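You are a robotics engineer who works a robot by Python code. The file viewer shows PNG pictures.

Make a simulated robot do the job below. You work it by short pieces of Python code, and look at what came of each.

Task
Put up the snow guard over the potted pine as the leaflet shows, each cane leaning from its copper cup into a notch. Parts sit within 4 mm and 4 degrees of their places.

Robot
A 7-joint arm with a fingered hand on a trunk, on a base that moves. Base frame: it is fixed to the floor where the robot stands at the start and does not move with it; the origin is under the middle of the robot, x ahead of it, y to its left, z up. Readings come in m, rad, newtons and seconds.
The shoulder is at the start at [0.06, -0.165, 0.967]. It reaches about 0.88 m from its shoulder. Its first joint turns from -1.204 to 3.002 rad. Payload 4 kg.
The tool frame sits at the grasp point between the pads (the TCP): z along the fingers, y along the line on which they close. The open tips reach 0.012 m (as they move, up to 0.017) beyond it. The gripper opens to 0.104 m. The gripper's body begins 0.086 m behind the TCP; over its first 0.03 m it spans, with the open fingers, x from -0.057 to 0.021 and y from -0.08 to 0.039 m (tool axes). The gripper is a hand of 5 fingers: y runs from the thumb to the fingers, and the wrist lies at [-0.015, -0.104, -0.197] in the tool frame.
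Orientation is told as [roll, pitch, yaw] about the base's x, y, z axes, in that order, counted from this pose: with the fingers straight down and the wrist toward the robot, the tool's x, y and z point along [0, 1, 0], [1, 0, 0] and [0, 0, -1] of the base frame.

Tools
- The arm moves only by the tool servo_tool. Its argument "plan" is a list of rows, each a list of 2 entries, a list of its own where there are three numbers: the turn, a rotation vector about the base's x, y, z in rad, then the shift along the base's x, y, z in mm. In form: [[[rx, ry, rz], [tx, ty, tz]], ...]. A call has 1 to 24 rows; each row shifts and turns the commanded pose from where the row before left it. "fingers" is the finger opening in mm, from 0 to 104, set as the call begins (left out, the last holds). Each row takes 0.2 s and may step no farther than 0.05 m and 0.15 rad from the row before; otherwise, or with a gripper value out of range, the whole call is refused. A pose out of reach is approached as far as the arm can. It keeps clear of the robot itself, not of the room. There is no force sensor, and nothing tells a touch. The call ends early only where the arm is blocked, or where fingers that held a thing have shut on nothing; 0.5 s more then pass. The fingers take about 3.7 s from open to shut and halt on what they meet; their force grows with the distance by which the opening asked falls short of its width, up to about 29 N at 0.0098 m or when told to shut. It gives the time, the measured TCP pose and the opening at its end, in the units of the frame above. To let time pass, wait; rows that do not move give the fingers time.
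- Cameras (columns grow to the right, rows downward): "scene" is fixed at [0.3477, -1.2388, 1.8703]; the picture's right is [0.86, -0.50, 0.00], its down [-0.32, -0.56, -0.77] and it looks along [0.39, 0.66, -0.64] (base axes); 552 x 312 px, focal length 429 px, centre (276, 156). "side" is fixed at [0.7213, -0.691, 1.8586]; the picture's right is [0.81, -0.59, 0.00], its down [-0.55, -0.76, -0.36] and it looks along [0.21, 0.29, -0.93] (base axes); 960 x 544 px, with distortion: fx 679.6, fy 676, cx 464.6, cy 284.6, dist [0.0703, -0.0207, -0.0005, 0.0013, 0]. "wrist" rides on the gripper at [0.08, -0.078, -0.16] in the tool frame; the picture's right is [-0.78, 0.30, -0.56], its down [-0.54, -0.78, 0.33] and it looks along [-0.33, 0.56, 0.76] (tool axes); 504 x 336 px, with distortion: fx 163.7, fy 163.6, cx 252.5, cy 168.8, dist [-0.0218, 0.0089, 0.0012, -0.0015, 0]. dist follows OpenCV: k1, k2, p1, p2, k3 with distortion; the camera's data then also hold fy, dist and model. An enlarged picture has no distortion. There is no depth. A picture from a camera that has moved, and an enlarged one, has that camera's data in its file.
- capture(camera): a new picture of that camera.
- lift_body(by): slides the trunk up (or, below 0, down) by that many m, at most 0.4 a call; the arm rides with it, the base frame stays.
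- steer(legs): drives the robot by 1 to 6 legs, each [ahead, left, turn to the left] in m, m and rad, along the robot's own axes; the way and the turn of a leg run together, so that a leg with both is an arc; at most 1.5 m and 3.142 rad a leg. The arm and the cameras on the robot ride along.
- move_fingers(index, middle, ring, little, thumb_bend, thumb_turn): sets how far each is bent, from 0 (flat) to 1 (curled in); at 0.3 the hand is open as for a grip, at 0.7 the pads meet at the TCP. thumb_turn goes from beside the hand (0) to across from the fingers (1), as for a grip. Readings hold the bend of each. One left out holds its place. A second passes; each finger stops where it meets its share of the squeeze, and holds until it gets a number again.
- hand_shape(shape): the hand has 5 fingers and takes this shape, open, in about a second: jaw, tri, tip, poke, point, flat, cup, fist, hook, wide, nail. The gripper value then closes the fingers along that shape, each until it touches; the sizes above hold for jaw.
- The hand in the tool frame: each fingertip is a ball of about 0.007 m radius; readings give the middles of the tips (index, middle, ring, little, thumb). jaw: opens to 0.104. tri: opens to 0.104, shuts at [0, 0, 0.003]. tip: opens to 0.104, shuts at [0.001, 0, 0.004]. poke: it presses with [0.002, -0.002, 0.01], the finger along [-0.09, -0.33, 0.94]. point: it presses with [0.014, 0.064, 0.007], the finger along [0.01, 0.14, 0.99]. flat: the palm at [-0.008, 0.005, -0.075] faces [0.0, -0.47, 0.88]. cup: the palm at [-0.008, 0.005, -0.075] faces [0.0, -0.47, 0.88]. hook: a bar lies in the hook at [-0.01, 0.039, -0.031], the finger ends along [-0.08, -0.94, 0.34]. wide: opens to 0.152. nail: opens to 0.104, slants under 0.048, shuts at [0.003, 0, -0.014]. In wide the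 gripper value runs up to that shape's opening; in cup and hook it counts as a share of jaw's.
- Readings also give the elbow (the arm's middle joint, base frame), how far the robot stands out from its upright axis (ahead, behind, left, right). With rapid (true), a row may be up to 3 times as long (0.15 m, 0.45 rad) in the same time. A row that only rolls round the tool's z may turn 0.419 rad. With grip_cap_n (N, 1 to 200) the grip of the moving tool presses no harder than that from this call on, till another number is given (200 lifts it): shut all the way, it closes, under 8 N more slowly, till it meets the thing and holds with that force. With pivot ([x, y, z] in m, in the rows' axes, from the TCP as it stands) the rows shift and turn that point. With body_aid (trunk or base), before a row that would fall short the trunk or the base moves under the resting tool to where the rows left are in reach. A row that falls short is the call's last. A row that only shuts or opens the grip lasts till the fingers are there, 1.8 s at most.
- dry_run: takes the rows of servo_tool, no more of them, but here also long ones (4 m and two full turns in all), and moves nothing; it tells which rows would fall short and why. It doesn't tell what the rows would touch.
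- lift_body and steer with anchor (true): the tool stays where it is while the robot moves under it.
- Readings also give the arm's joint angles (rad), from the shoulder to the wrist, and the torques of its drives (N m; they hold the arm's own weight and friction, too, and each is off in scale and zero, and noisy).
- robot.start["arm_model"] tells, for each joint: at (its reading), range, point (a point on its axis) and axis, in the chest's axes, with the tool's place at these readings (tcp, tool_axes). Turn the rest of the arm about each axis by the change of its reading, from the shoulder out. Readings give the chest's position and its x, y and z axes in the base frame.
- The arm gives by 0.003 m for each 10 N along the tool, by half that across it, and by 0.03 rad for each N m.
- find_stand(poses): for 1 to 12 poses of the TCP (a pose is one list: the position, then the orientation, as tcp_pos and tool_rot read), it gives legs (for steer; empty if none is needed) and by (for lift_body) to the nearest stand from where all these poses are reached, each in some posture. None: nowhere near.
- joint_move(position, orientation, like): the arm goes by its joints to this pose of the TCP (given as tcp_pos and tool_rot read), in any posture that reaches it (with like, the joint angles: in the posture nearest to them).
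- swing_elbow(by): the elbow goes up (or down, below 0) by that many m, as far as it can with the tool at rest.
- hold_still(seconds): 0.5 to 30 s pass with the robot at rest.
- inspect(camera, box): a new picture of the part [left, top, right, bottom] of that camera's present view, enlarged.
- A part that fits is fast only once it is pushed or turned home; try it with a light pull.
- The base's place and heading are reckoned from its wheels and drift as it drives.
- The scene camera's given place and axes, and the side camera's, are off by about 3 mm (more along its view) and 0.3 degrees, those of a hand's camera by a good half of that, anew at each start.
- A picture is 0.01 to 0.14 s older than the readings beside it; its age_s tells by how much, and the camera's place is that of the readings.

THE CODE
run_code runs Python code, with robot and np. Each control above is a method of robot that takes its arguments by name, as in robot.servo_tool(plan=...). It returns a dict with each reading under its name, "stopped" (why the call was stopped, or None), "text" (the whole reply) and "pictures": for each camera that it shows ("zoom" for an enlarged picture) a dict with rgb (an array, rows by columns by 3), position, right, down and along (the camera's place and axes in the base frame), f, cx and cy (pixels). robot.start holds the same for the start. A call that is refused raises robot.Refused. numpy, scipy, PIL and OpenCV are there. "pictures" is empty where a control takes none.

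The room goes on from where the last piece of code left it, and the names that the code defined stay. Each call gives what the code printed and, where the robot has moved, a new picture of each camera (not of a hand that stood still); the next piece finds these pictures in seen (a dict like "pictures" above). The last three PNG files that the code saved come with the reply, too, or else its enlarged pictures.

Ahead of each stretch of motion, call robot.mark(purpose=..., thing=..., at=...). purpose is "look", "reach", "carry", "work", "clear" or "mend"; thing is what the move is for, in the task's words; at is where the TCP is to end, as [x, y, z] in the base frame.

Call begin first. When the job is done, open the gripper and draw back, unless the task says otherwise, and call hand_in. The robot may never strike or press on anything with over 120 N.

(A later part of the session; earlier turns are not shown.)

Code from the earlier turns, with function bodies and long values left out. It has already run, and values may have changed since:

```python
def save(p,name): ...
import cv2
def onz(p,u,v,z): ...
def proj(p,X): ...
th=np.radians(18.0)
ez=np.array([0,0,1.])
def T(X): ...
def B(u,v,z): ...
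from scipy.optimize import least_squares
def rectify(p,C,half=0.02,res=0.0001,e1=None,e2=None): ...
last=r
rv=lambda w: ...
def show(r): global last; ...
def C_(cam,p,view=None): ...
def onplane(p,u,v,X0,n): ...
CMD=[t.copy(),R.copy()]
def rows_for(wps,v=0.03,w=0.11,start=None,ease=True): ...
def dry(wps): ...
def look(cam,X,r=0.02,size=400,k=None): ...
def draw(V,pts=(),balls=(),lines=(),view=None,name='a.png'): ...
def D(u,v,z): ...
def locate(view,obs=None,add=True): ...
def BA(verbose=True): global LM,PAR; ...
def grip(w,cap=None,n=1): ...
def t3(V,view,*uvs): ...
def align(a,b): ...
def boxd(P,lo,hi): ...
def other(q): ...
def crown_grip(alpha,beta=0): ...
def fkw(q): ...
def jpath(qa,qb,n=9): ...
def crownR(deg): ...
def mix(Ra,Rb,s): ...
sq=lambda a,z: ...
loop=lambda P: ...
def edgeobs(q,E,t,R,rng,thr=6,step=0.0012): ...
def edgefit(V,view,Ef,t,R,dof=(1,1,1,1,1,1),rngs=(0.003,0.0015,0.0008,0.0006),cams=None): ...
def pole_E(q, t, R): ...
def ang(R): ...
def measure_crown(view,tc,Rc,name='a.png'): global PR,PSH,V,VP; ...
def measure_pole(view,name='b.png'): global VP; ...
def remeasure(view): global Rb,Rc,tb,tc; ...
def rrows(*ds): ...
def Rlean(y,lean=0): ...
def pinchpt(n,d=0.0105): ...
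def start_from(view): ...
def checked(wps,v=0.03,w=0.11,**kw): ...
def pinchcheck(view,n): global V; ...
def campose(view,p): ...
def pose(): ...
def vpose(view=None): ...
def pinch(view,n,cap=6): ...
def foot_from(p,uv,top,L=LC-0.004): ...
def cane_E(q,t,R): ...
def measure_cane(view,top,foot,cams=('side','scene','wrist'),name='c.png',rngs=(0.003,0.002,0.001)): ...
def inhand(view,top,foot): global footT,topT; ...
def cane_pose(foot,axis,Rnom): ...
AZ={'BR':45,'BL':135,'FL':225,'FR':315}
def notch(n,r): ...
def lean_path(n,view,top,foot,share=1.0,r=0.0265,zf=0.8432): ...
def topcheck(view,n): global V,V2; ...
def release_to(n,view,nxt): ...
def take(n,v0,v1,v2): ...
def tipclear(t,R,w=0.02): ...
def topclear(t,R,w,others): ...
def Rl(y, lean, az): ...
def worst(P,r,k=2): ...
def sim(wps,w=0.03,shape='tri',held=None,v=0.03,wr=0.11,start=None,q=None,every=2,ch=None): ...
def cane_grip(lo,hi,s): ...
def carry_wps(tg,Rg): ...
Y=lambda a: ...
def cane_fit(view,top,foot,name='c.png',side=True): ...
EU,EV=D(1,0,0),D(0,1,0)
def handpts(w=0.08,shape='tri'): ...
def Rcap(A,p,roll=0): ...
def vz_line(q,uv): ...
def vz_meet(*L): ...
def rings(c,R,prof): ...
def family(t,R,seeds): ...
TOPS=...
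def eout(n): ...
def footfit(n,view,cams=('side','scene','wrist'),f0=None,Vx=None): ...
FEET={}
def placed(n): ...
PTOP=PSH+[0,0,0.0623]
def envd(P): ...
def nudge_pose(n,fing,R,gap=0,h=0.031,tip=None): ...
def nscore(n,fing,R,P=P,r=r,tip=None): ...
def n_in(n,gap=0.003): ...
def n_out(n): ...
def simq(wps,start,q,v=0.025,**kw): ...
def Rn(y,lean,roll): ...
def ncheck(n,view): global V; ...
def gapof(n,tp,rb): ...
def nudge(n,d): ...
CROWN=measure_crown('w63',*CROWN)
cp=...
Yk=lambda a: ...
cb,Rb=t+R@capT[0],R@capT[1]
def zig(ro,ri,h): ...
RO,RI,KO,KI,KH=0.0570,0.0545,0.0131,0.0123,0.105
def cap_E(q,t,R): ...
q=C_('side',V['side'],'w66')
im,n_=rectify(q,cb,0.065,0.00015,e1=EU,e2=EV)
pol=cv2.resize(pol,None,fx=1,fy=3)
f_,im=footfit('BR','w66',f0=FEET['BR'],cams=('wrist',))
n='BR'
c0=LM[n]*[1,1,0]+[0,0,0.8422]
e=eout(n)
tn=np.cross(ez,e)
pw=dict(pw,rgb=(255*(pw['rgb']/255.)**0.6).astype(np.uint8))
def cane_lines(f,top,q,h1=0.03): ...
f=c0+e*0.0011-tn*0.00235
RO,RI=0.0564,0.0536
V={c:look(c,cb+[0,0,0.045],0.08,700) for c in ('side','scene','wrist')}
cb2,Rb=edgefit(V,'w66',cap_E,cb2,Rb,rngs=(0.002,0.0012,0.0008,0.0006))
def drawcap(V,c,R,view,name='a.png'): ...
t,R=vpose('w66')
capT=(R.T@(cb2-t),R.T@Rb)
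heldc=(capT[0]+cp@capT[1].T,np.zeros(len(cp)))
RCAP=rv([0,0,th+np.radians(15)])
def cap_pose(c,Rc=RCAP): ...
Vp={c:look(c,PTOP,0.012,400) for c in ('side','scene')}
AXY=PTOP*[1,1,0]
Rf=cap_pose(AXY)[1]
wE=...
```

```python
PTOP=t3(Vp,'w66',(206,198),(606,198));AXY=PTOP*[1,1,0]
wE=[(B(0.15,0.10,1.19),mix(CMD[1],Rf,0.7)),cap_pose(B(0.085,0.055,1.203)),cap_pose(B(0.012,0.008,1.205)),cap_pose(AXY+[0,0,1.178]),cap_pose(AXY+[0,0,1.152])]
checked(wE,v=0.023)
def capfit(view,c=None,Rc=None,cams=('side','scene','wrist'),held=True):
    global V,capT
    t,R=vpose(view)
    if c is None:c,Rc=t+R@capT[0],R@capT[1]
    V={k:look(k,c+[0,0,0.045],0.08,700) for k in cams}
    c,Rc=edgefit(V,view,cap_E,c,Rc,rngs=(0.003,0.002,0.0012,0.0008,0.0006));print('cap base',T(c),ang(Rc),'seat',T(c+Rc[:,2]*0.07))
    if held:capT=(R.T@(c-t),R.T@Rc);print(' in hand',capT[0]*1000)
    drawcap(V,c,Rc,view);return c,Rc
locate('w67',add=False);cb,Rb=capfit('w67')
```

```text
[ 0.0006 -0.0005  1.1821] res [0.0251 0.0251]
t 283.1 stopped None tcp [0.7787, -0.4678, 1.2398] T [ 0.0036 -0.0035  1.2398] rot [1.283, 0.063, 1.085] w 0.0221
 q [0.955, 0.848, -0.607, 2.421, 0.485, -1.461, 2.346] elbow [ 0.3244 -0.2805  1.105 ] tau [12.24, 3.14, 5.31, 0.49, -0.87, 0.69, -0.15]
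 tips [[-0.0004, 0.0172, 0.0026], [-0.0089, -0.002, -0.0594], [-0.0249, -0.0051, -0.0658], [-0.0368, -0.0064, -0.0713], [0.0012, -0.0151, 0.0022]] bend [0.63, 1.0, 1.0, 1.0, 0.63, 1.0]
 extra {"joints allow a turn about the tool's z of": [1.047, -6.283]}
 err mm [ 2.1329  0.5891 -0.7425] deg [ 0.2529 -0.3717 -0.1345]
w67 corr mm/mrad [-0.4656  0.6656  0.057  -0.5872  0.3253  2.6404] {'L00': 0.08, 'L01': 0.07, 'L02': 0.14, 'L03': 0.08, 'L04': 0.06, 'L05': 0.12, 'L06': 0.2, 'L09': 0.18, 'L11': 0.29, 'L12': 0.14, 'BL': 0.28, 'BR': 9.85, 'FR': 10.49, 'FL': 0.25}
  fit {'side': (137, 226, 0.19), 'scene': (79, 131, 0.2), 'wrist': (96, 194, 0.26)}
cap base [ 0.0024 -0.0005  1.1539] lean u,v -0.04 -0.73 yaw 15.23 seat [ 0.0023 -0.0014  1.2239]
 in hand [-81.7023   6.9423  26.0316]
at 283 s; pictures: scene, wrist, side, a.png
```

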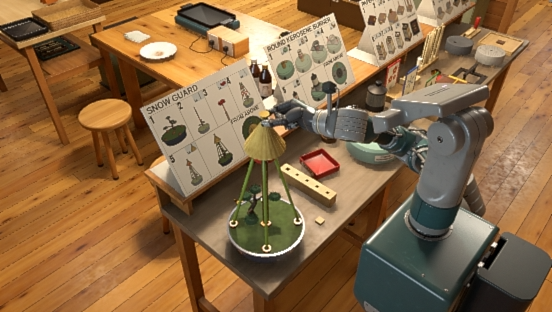

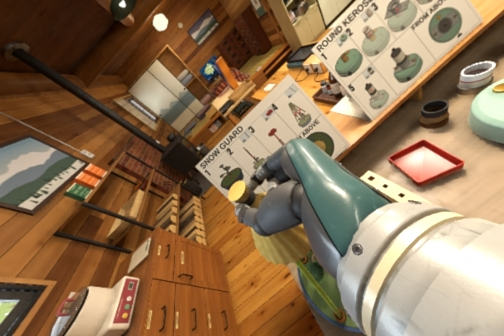

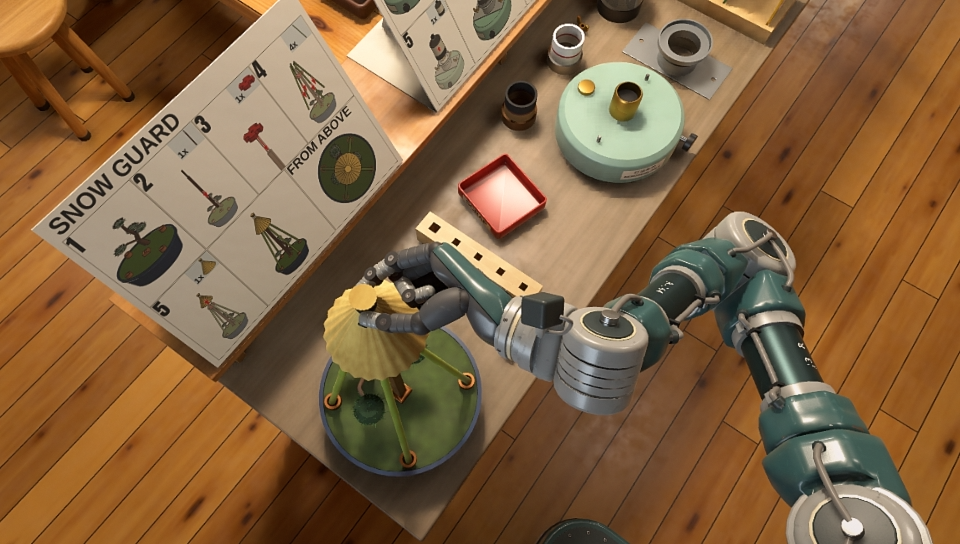

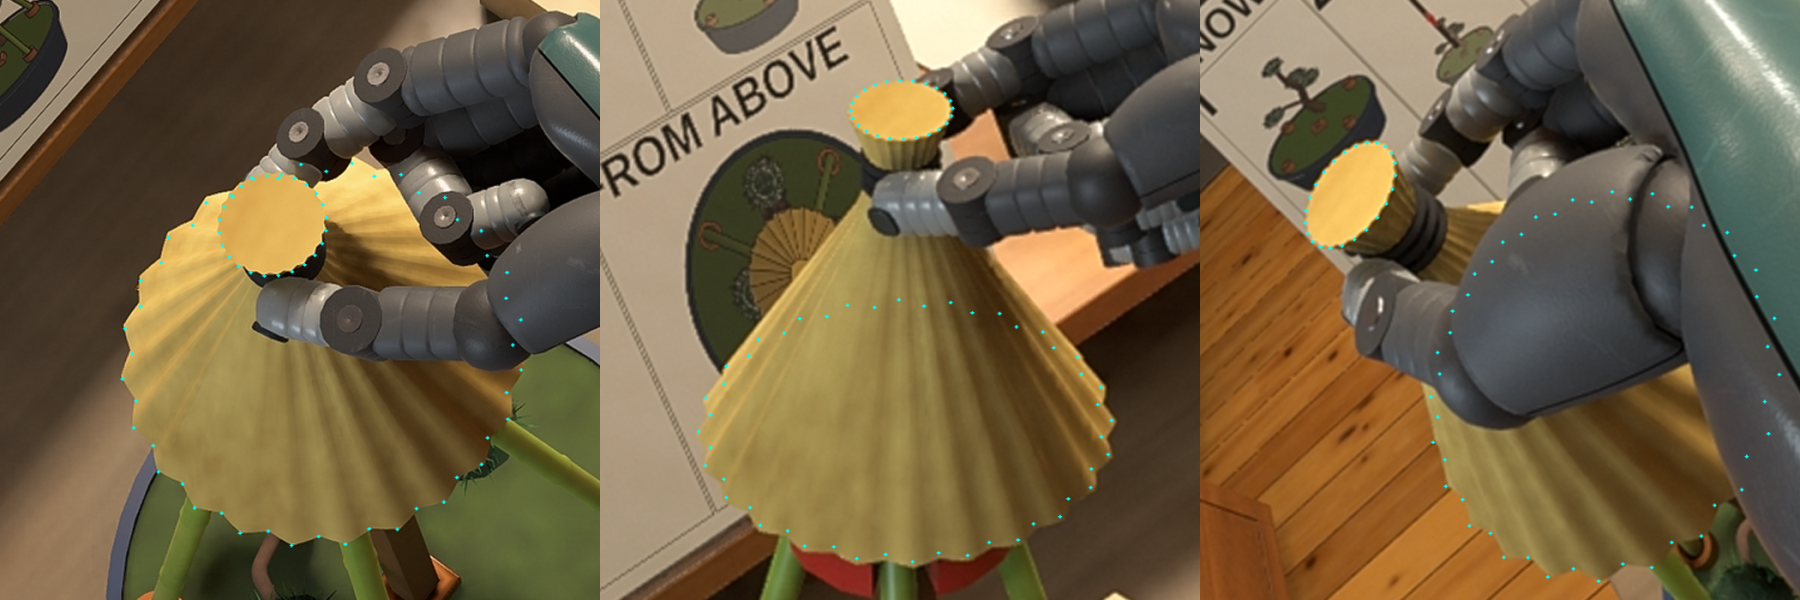

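```python
Q={c:C_(c,p,'w67') for c,p in V.items()}
for it,rng in enumerate((0.0012,0.0009,0.0007)):
    ob={c:[np.array(x) for x in zip(*edgeobs(q,cap_E(q,cb,Rb),cb,Rb,rng))] for c,q in Q.items()}
    def f(x):
        tt=cb+x[:3]*1e-3;RR=rv(x[3:6]*1e-2)@Rb;o=[]
        for c,(M,U,N,S_) in ob.items():
            k=M[:,2]>0.05;M2=M.copy();M2[~k,:2]*=1+x[6]/55;M2[k,:2]*=1+x[7]/12.7;M2[k,2]+=x[8]*1e-3
            o.append(((proj(Q[c],tt+M2@RR.T+(x[9:12]*1e-3 if c=='wrist' else 0))-U)*N).sum(1)/S_/1e-4)
        return np.concatenate(o+[x[9:12]*2])
    s=least_squares(f,np.zeros(12),loss='cauchy',f_scale=2);x=s.x
    cb=cb+x[:3]*1e-3;Rb=rv(x[3:6]*1e-2)@Rb;RO*=1+x[6]/55;RI*=1+x[6]/55;KO*=1+x[7]/12.7;KI*=1+x[7]/12.7;KH+=x[8]*1e-3
    print(x.round(2),np.median(np.abs(s.fun))*0.1)
print(RO,RI,KO,KI,KH,T(cb),ang(Rb))
t,R=vpose('w67');capT=(R.T@(cb-t),R.T@Rb);print(capT[0]*1000)
def canepos(z=1.06):
    out={}
    for n in ('BL','FL','FR'):
        f,top=FEET[n],TOPS[n];a=(top-f)/np.linalg.norm(top-f);R=align(ez,a);h=(z-f[2])/a[2]
        for c in ('scene',):
            q=C_(c,look(c,f+a*h,0.03,400),'w67');d=R.T@(q['position']-f);s_=np.cross(d,ez);s_/=np.linalg.norm(s_);sw=R@s_;o=[]
            for k in (1,-1):
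                ob=edgeobs(q,[(k*s_*0.0046+[0,0,h-0.012],k*s_*0.0046+[0,0,h+0.012])],f,R,0.003,thr=4)
                if ob:o.append(np.median([(onplane(q,*u,f,np.cross(sw,a))-f)@sw for m,u,_,_ in ob])*1000)
            out[n]=np.round(o,2).tolist()
    print(' cane edges',out)
canepos(1.04)
start_from('w67');robot.mark(purpose='carry',thing='straw cap',at=cap_pose(AXY+[0,0,1.112])[0].tolist())
checked([cap_pose(AXY+[0,0,1.146]),cap_pose(AXY+[0,0,1.122])],v=0.008)
locate('w68',add=False);cb,Rb=capfit('w68',cams=('side','scene'));canepos(1.04)
```

```text
[ 1.04  1.24 -2.01  0.19 -0.82 -0.17  1.15  0.51  1.01 -0.58 -0.04  0.47] 0.07355726886597269
[ 0.07  0.07 -0.17  0.01 -0.05 -0.03  0.06 -0.03  0.1  -0.5  -0.09  0.6 ] 0.06842099145657494
[-0.01 -0.    0.   -0.    0.01 -0.01 -0.    0.   -0.01 -0.37 -0.11  0.58] 0.06526841602595942
0.057634382541924156 0.0547731011391336 0.013592017736641664 0.012761970851961258 0.10610628728599975 [0.0038 0.0004 1.1517] lean u,v -0.55 -0.70 yaw 15.11
[-83.783    8.7486  26.2657]
 cane edges {'BL': [4.73, -5.02], 'FL': [4.86, -4.97], 'FR': [4.94, -4.14]}
t 284.9 stopped None tcp [0.7775, -0.4678, 1.21] T [ 0.0025 -0.0031  1.21  ] rot [1.285, 0.076, 1.086] w 0.0221
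 q [0.874, 0.864, -0.639, 2.435, 0.407, -1.41, 2.381] elbow [ 0.328  -0.2937  1.093 ] tau [11.96, 3.6, 5.74, 0.73, -0.82, 0.63, -0.18]
 tips [[-0.0004, 0.0172, 0.0026], [-0.0089, -0.002, -0.0594], [-0.0249, -0.0051, -0.0658], [-0.0368, -0.0064, -0.0713], [0.0012, -0.0151, 0.0022]] bend [0.63, 1.0, 1.0, 1.0, 0.63, 1.0]
 extra {"joints allow a turn about the tool's z of": [1.047, -6.283]}
 err mm [ 2.0716  0.1634 -0.2119] deg [ 0.2936 -0.0402  0.0308]
w68 corr mm/mrad [ 0.5685 -0.1435 -1.0064 -1.6368 -0.4892  1.8487] {'L00': 0.08, 'L01': 0.12, 'L02': 0.06, 'L03': 0.08, 'L04': 0.07, 'L05': 0.1, 'L06': 0.09, 'L09': 0.03, 'L10': 0.07, 'L11': 0.17, 'L12': 0.06, 'BL': 7.5, 'BR': 4.98, 'FR': 7.54, 'FL': 0.08}
  fit {'side': (318, 342, 0.05), 'scene': (262, 285, 0.08)}
cap base [-0.0002 -0.0001  1.1225] lean u,v -0.05 -0.19 yaw 15.10 seat [-0.0003 -0.0004  1.1925]
 in hand [-83.8306   8.4928  26.4081]
 cane edges {'BL': [4.84, -3.34], 'FL': [5.02, -4.86], 'FR': [5.03, -4.06]}
at 285 s; pictures: scene, wrist, side, a.png
```

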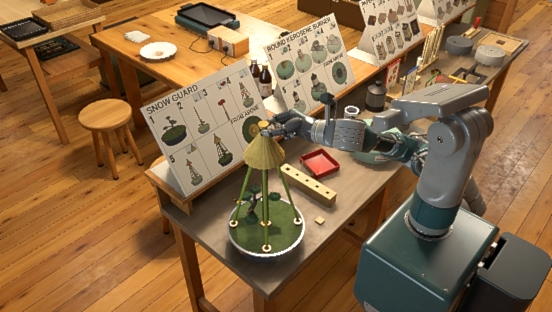

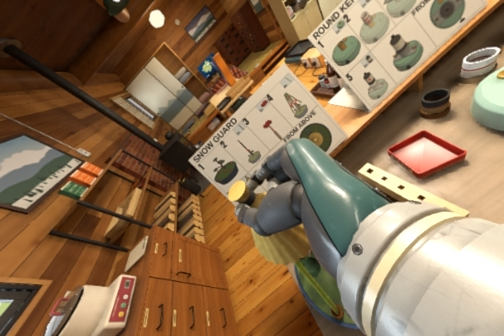

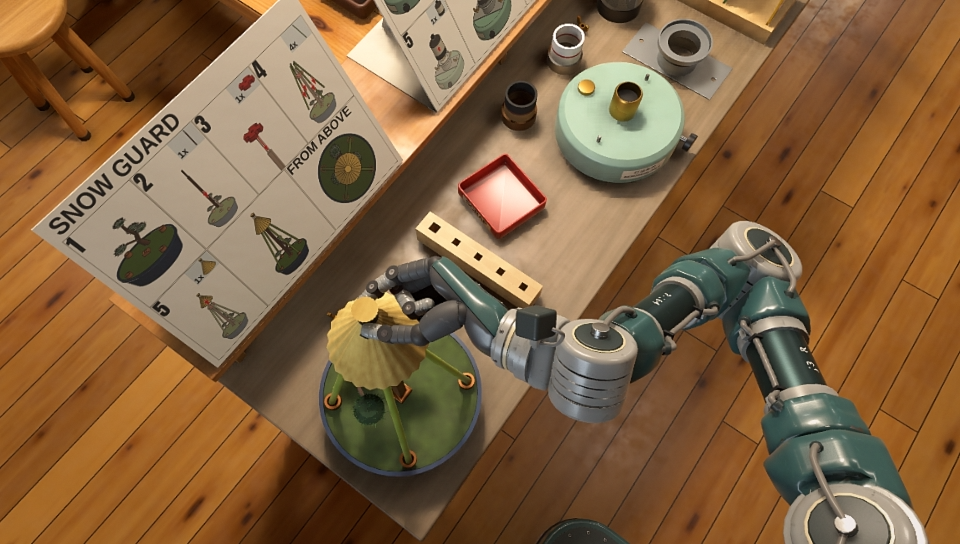

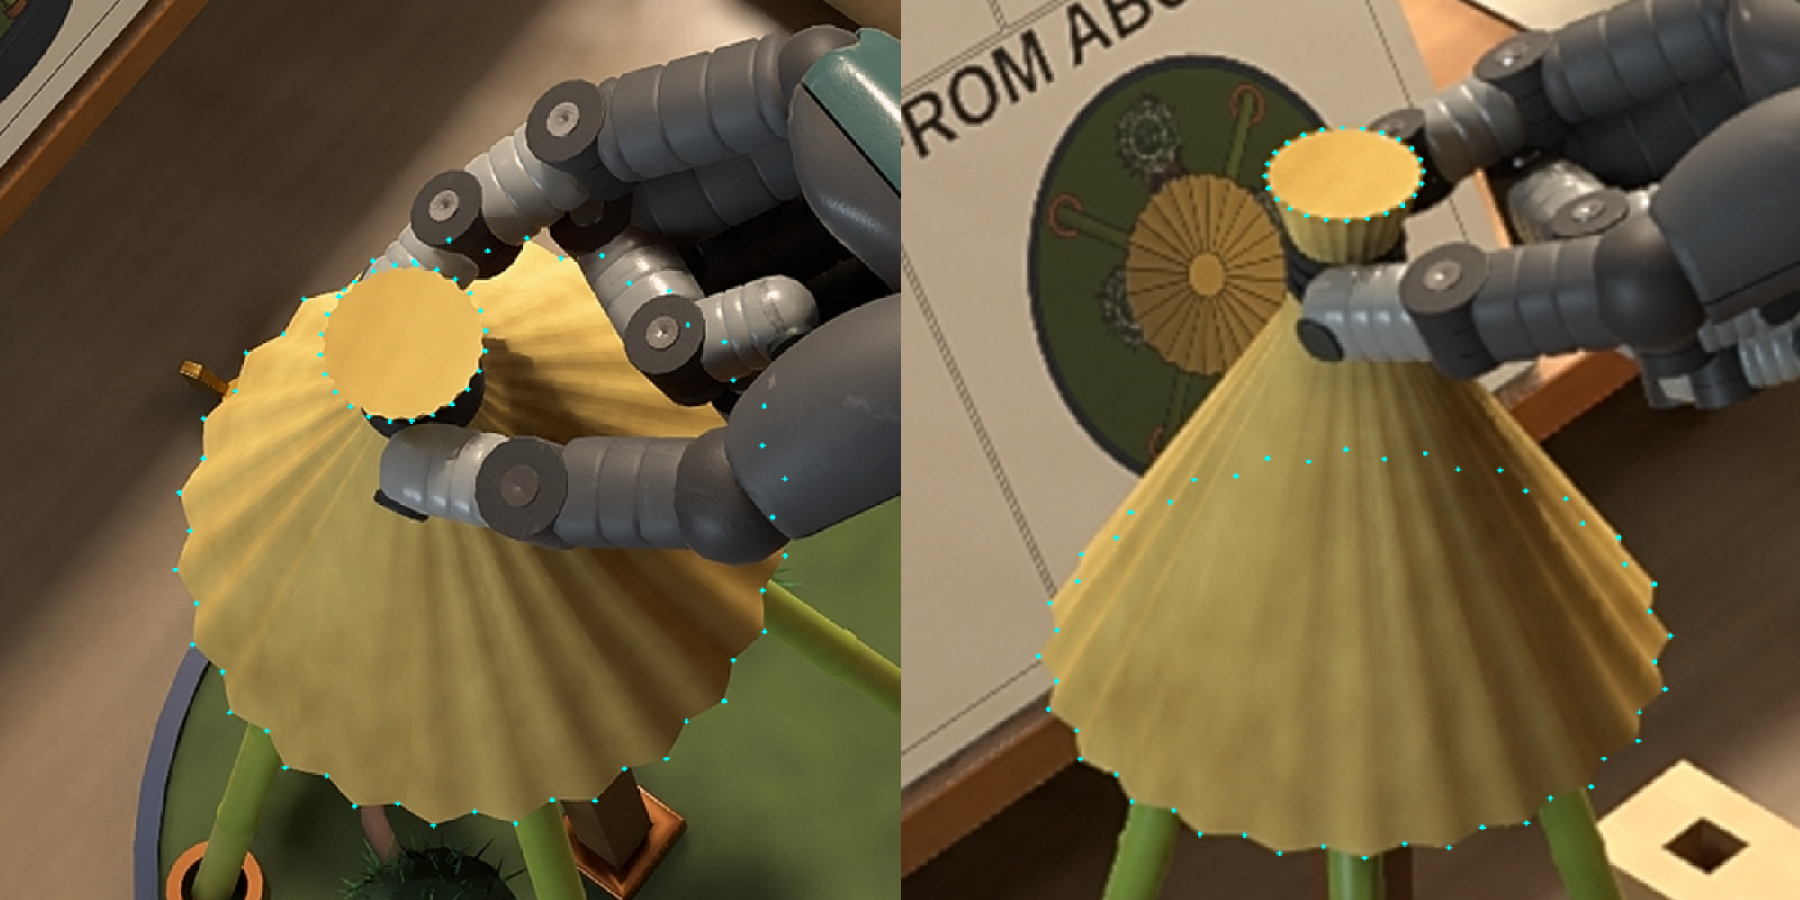

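```python
t0_=vpose('w68')[0];cb0=cb.copy()
show(robot.servo_tool(plan=rrows((0.6,0,-3),(0,0,-3),(0,0,-2.5),(0,0,-1.5),(0,0,-1))))
locate('w69',add=False);cb,Rb=capfit('w69',cams=('side','scene'));canepos(1.04)
print('hand moved',(vpose('w69')[0]-t0_)*1000,'cap moved',(cb-cb0)*1000)
```

```text
t 285.9 stopped None tcp [0.7787, -0.4666, 1.2002] T [ 0.004  -0.0023  1.2002] rot [1.283, 0.076, 1.082] w 0.0221
 q [0.836, 0.874, -0.642, 2.442, 0.379, -1.384, 2.389] elbow [ 0.3293 -0.3024  1.089 ] tau [11.62, 4.72, 5.98, 1.31, -0.95, 0.77, -0.14]
 tips [[-0.0004, 0.0172, 0.0026], [-0.0089, -0.002, -0.0594], [-0.0249, -0.0051, -0.0658], [-0.0368, -0.0064, -0.0713], [0.0012, -0.0151, 0.0022]] bend [0.63, 1.0, 1.0, 1.0, 0.63, 1.0]
 extra {"joints allow a turn about the tool's z of": [1.047, -6.283]}
w69 corr mm/mrad [ 0.3359  0.0748  0.5251 -1.7077  0.1878  1.2855] {'L00': 0.22, 'L01': 0.17, 'L02': 0.05, 'L03': 0.07, 'L04': 0.02, 'L05': 0.07, 'L06': 0.09, 'L09': 0.13, 'L10': 0.01, 'L11': 0.23, 'L12': 0.08, 'BL': 9.79, 'BR': 7.4, 'FR': 7.94, 'FL': 0.09}
  fit {'side': (324, 347, 0.05), 'scene': (273, 301, 0.09)}
cap base [ 0.0011 -0.0008  1.112 ] lean u,v -0.04 -0.16 yaw 15.07 seat [ 0.001 -0.001  1.182]
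 in hand [-83.5254   8.5399  26.5272]
 cane edges {'BL': [4.7, -3.44], 'FL': [4.91, -4.95], 'FR': [4.94, -4.18]}
hand moved [  1.5825  -0.3928 -10.7545] cap moved [  1.4522  -0.2587 -10.5004]
at 286 s; pictures: scene, wrist, side, a.png
```

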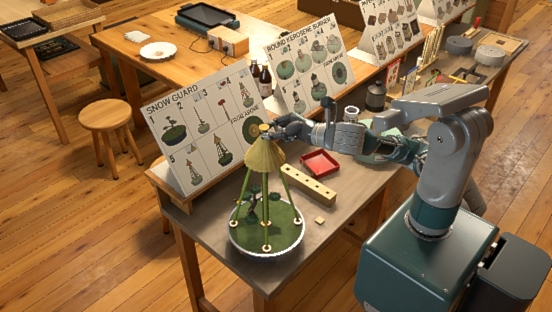

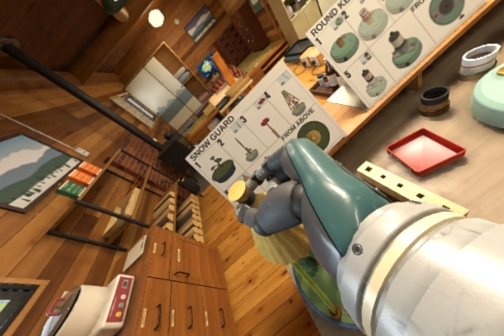

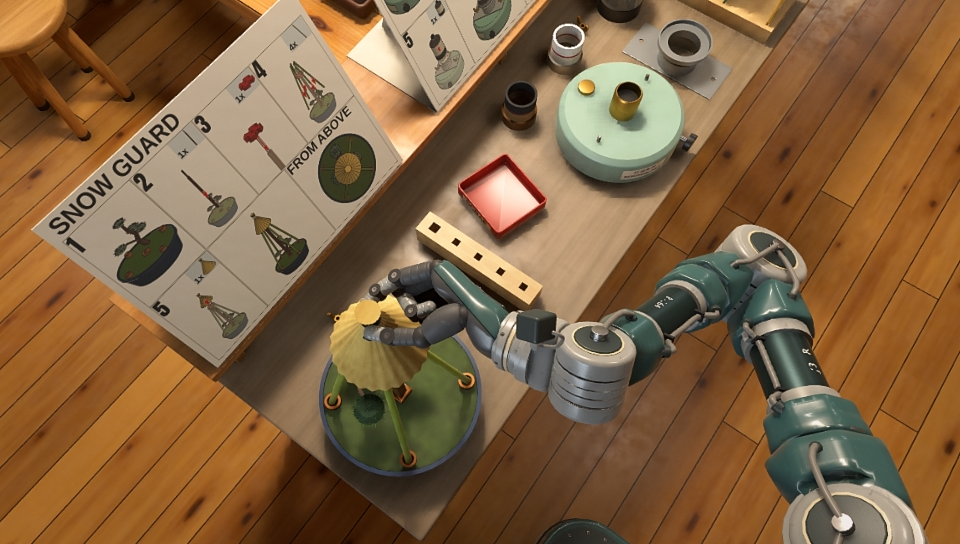

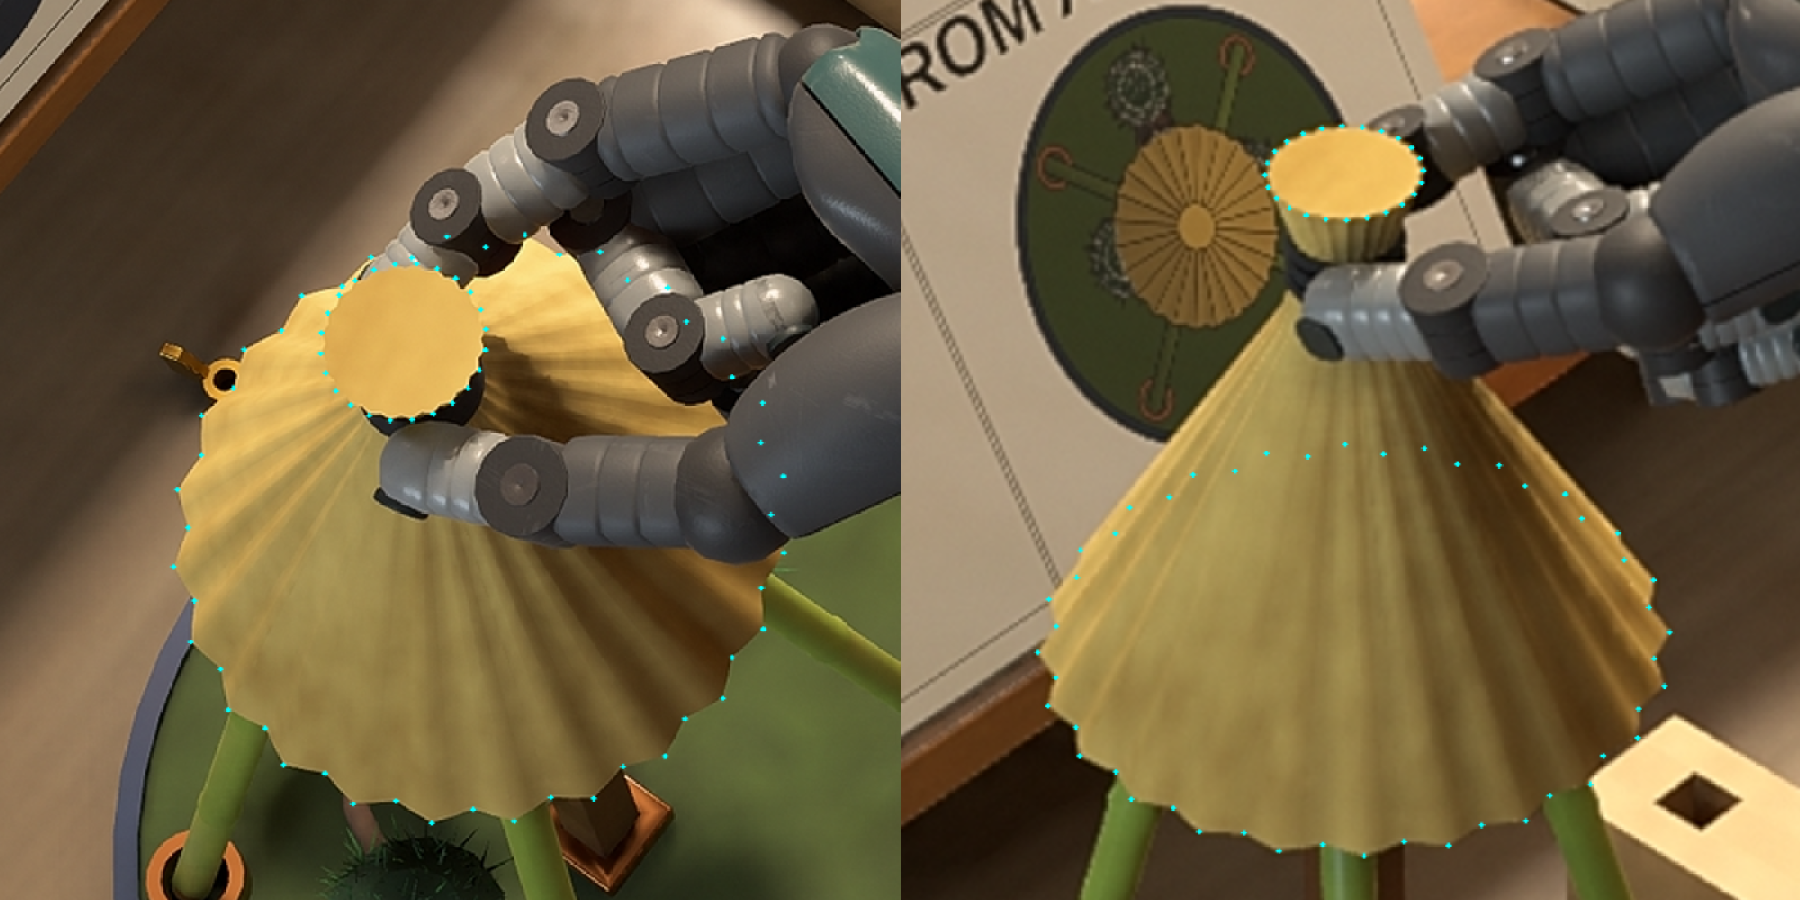

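```python
t0_=vpose('w69')[0];cb0=cb.copy()
show(robot.servo_tool(plan=rrows((-0.5,0.5,-0.8),(0,0,-1.2))))
locate('w70',add=False);cb,Rb=capfit('w70',cams=('side','scene'));canepos(1.04)
print('hand moved',(vpose('w70')[0]-t0_)*1000,'cap moved',(cb-cb0)*1000)
```

```text
t 287.2 stopped None tcp [0.7785, -0.4671, 1.1981] T [ 0.0036 -0.0027  1.1981] rot [1.287, 0.076, 1.085] w 0.0221
 q [0.829, 0.873, -0.646, 2.44, 0.368, -1.381, 2.389] elbow [ 0.3291 -0.3006  1.0848] tau [10.62, 4.61, 5.24, 1.4, -0.75, 0.48, -0.15]
 tips [[-0.0004, 0.0172, 0.0026], [-0.0089, -0.002, -0.0594], [-0.0249, -0.0051, -0.0658], [-0.0368, -0.0064, -0.0713], [0.0012, -0.0151, 0.0022]] bend [0.63, 1.0, 1.0, 1.0, 0.63, 1.0]
 extra {"joints allow a turn about the tool's z of": [1.047, -6.283]}
w70 corr mm/mrad [ 1.4058  0.9827 -0.6811 -0.8402 -0.2695  0.4875] {'L00': 0.15, 'L01': 0.15, 'L02': 0.06, 'L03': 0.09, 'L04': 0.01, 'L05': 0.07, 'L06': 0.11, 'L09': 0.11, 'L10': 0.06, 'L11': 0.27, 'L12': 0.07, 'BL': 9.54, 'BR': 6.81, 'FR': 8.42, 'FL': 0.17}
  fit {'side': (316, 340, 0.05), 'scene': (280, 299, 0.1)}
cap base [-0.0003 -0.001   1.1101] lean u,v 0.31 0.05 yaw 14.94 seat [ 0.0001 -0.0009  1.1801]
 in hand [-83.4314   7.8842  26.4486]
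 cane edges {'BL': [4.51, -4.83], 'FL': [4.77, -5.07], 'FR': [4.82, -4.29]}
hand moved [-1.0017 -0.012  -2.1066] cap moved [-1.2628 -0.5613 -1.9424]
at 287 s; pictures: scene, wrist, side, a.png
```

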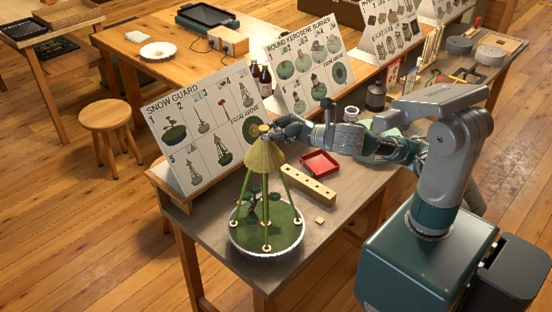

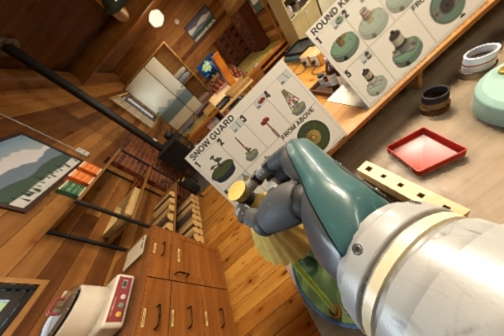

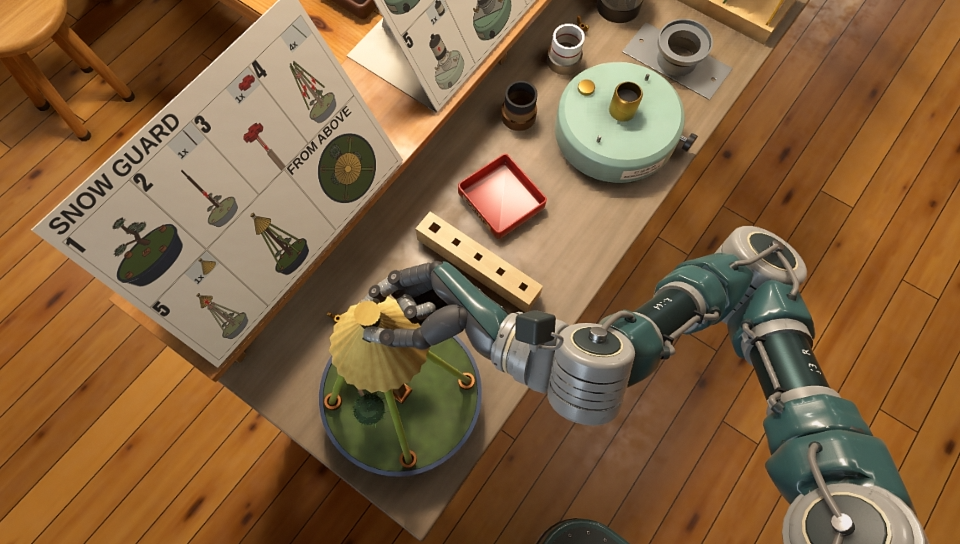

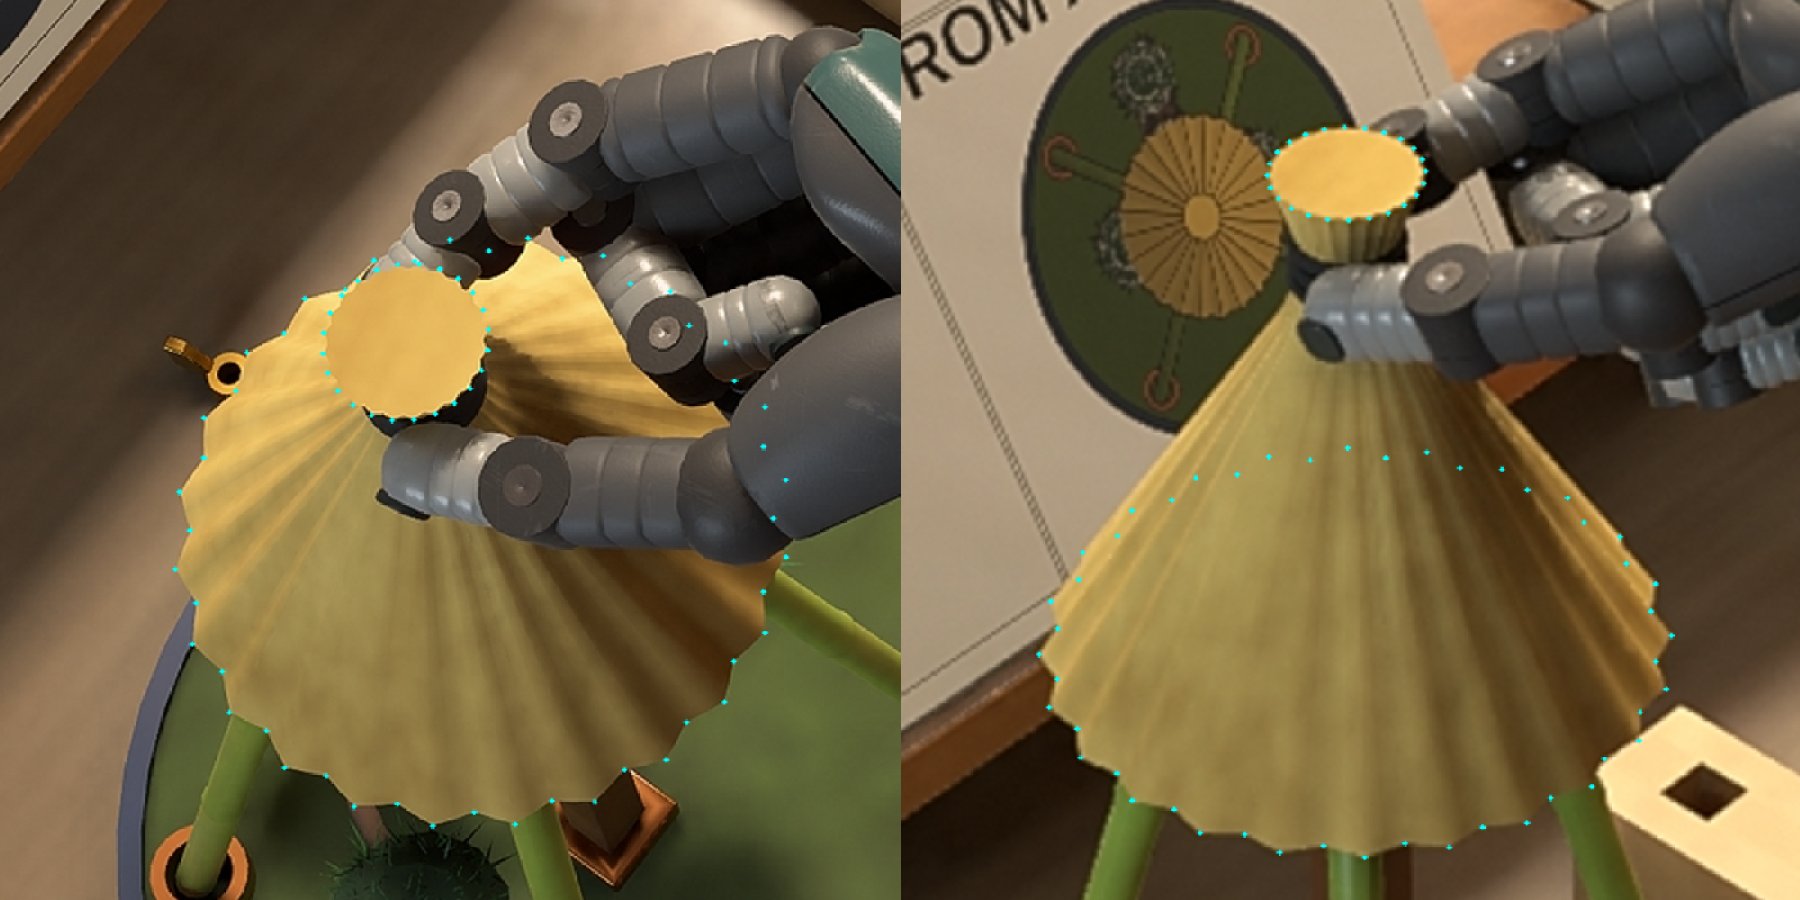

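```python
start_from('w70');robot.mark(purpose='clear',thing='straw cap',at=(CMD[0]-CMD[1][:,2]*0.13).tolist())
grip(40,2,n=3)
cb,Rb=capfit('w70',cb,Rb,cams=('side','scene'),held=False);canepos(1.04)
pw=look('wrist',FEET['BR']+[0,0,0.02],0.05,600,k=6);draw({'wrist':pw},lines=cane_lines(c0+e*0.0012-tn*0.002,TOPS['BR'],C_('wrist',pw,'w70'),0.1),view='w70',name='b.png');
```

```text
t 289.0 stopped None tcp [0.7783, -0.4673, 1.1977] T [ 0.0034 -0.0029  1.1977] rot [1.286, 0.077, 1.086] w 0.0416
 q [0.829, 0.873, -0.646, 2.442, 0.367, -1.381, 2.391] elbow [ 0.3291 -0.3006  1.0848] tau [11.72, 4.29, 5.83, 1.06, -0.79, 0.64, -0.18]
 tips [[-0.0008, 0.027, 0.0041], [-0.009, -0.0038, -0.0472], [-0.025, -0.0071, -0.0563], [-0.0357, -0.0075, -0.0616], [0.0011, -0.0281, 0.0038]] bend [0.55, 0.93, 0.95, 0.97, 0.54, 1.0]
 extra {"joints allow a turn about the tool's z of": [1.047, -6.283]}
  fit {'side': (341, 349, 0.05), 'scene': (275, 298, 0.09)}
cap base [-0.     -0.0003  1.1101] lean u,v 0.03 -0.11 yaw 14.93 seat [ 0.     -0.0004  1.1801]
 cane edges {'BL': [4.76, -3.21], 'FL': [5.02, -4.86], 'FR': [4.97, -4.1]}
at 289 s; pictures: scene, wrist, side, a.png, b.png
```

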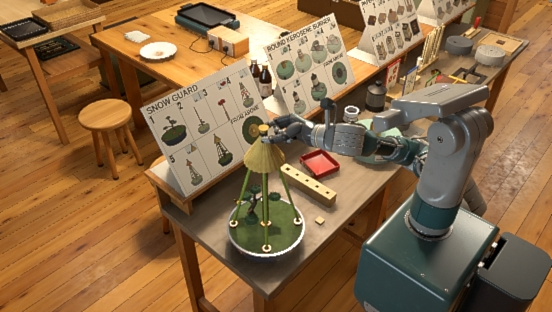

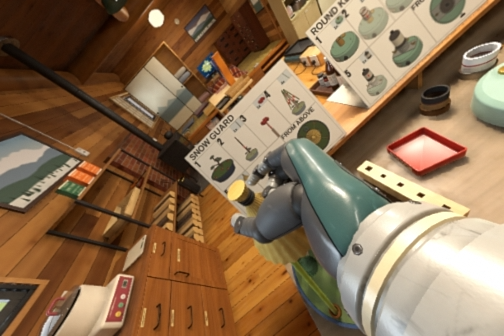

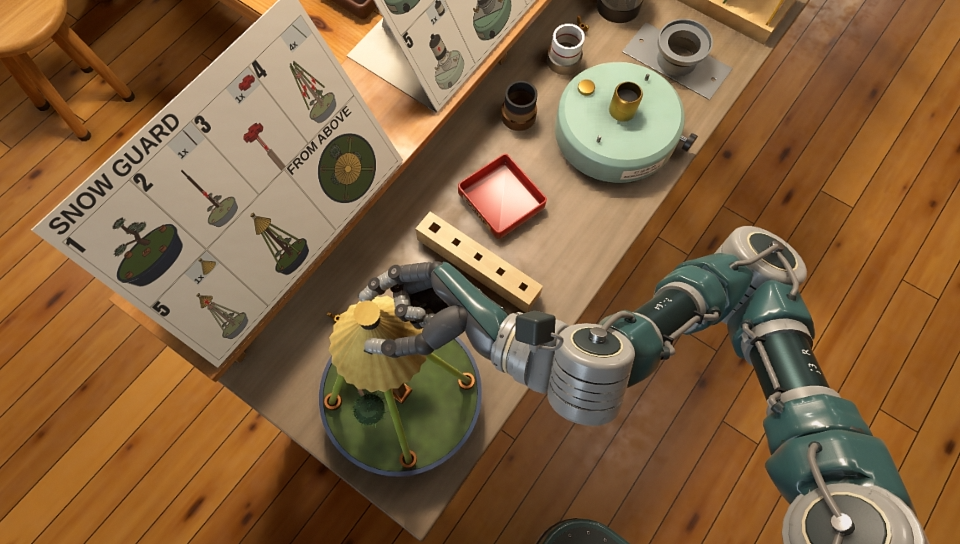

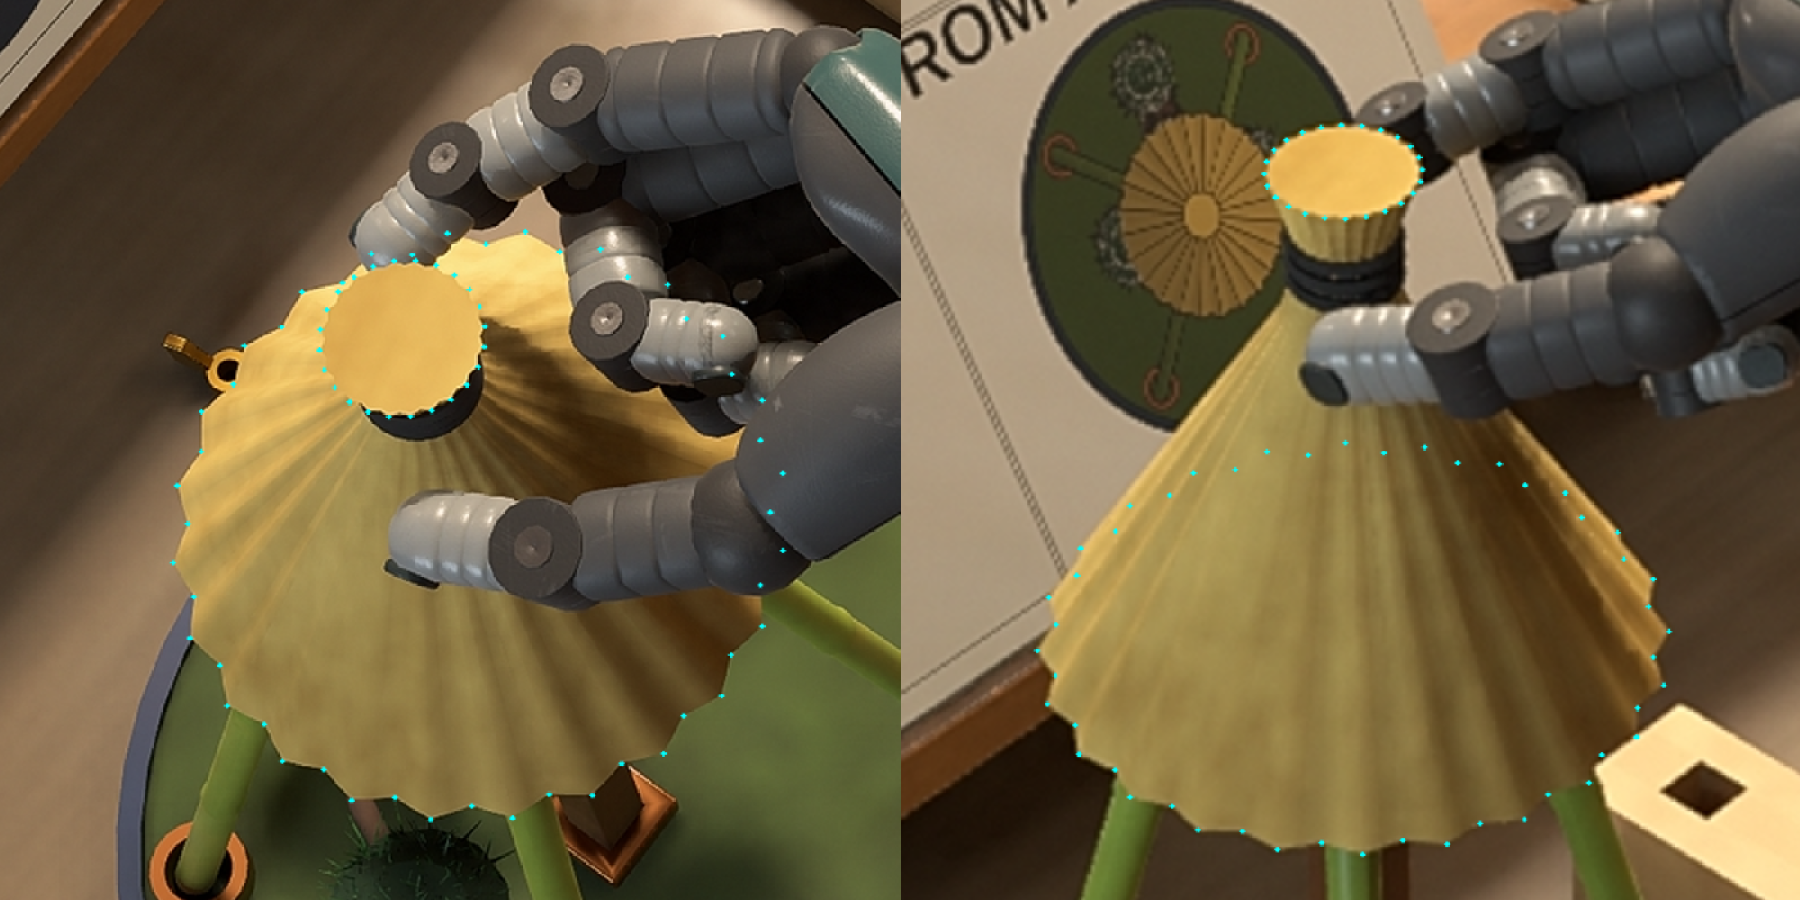

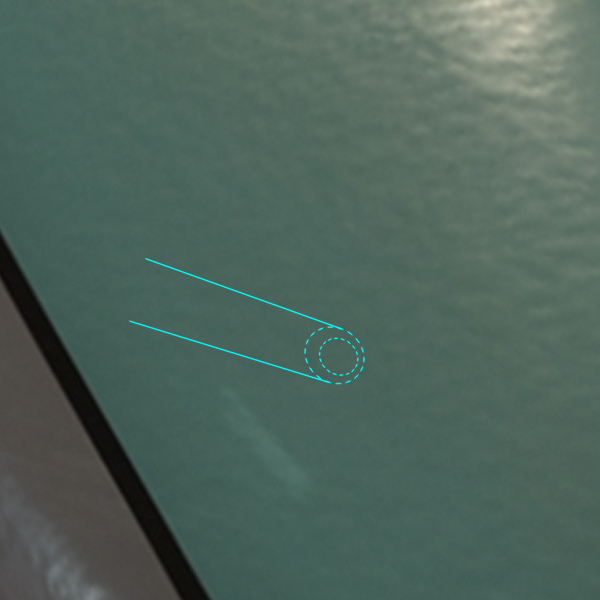

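```python
p0,R0_=CMD[0].copy(),CMD[1].copy()
wF=[(p0+D(0.016,-0.011,0.012),R0_),(p0+D(0.055,-0.015,0.022),rv([0,0,np.radians(5)])@R0_),(B(0.12,0.01,1.20),Rlean(68,-60)),(B(0.175,0.06,1.13),Rlean(85,-42))]
P,r=handpts(0.04,'tip');rows,PP,Qq=rows_for(wF,0.022,0.1)
for t,R in zip(PP,Qq.as_matrix()):
    X=t+P@R.T;rr=np.linalg.norm((X-cb)[:,:2],axis=1)
    d=np.min([np.hypot(np.maximum(0,rr-(max(0.0105,0.058-0.6*h) if h<0.095 else 0.0136)),X[:,2]-cb[2]-h) for h in np.arange(0,0.107,0.002)],0)-r;print(round(d.min()*1000),end=' ')
t,R=wF[-1];Rc_=np.array([[-0.78,0.30,-0.56],[-0.54,-0.78,0.33],[-0.33,0.56,0.76]])
for n in AZ:
    c=Rc_@(R.T@(LM[n]-t)-[0.08,-0.078,-0.16]);print(n,(c[:2]/c[2]*163.7+[252,169]).round())
simq(wF,(p0,R0_),np.array(last['joint angles']),w=0.08);print(robot.dry_run(plan=rows)['text'][:200])
```

```text
7 6 9 16 30 43 56 70 79 86 92 96 101 106 109 BR [224. 238.]
BL [178. 228.]
FL [149. 288.]
FR [204. 305.]
 rows 11 q [ 0.91  1.12 -0.55  1.63  1.61 -1.09  0.62] elbow [ 0.38 -0.35  1.14] 
  min [ 0.7   0.88 -0.64  1.63  0.38 -1.37  0.62  0.  ] max [ 0.91  1.37 -0.42  2.47  1.61 -0.74  2.39  0.  ] step 0.15
   {'pole': (24, 4, [0.0, -0.003, 1.198])}
every row is in reach
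fingertips at the last pose, as now bent (base frame): [[0.919, -0.332, 1.126], [0.964, -0.355, 1.158], [0.983, -0.354, 1.154], [0.995, -0.353, 1.151], [0.929, -0.386, 1.127]]
at 289 s; pictures: scene, wrist, side
```

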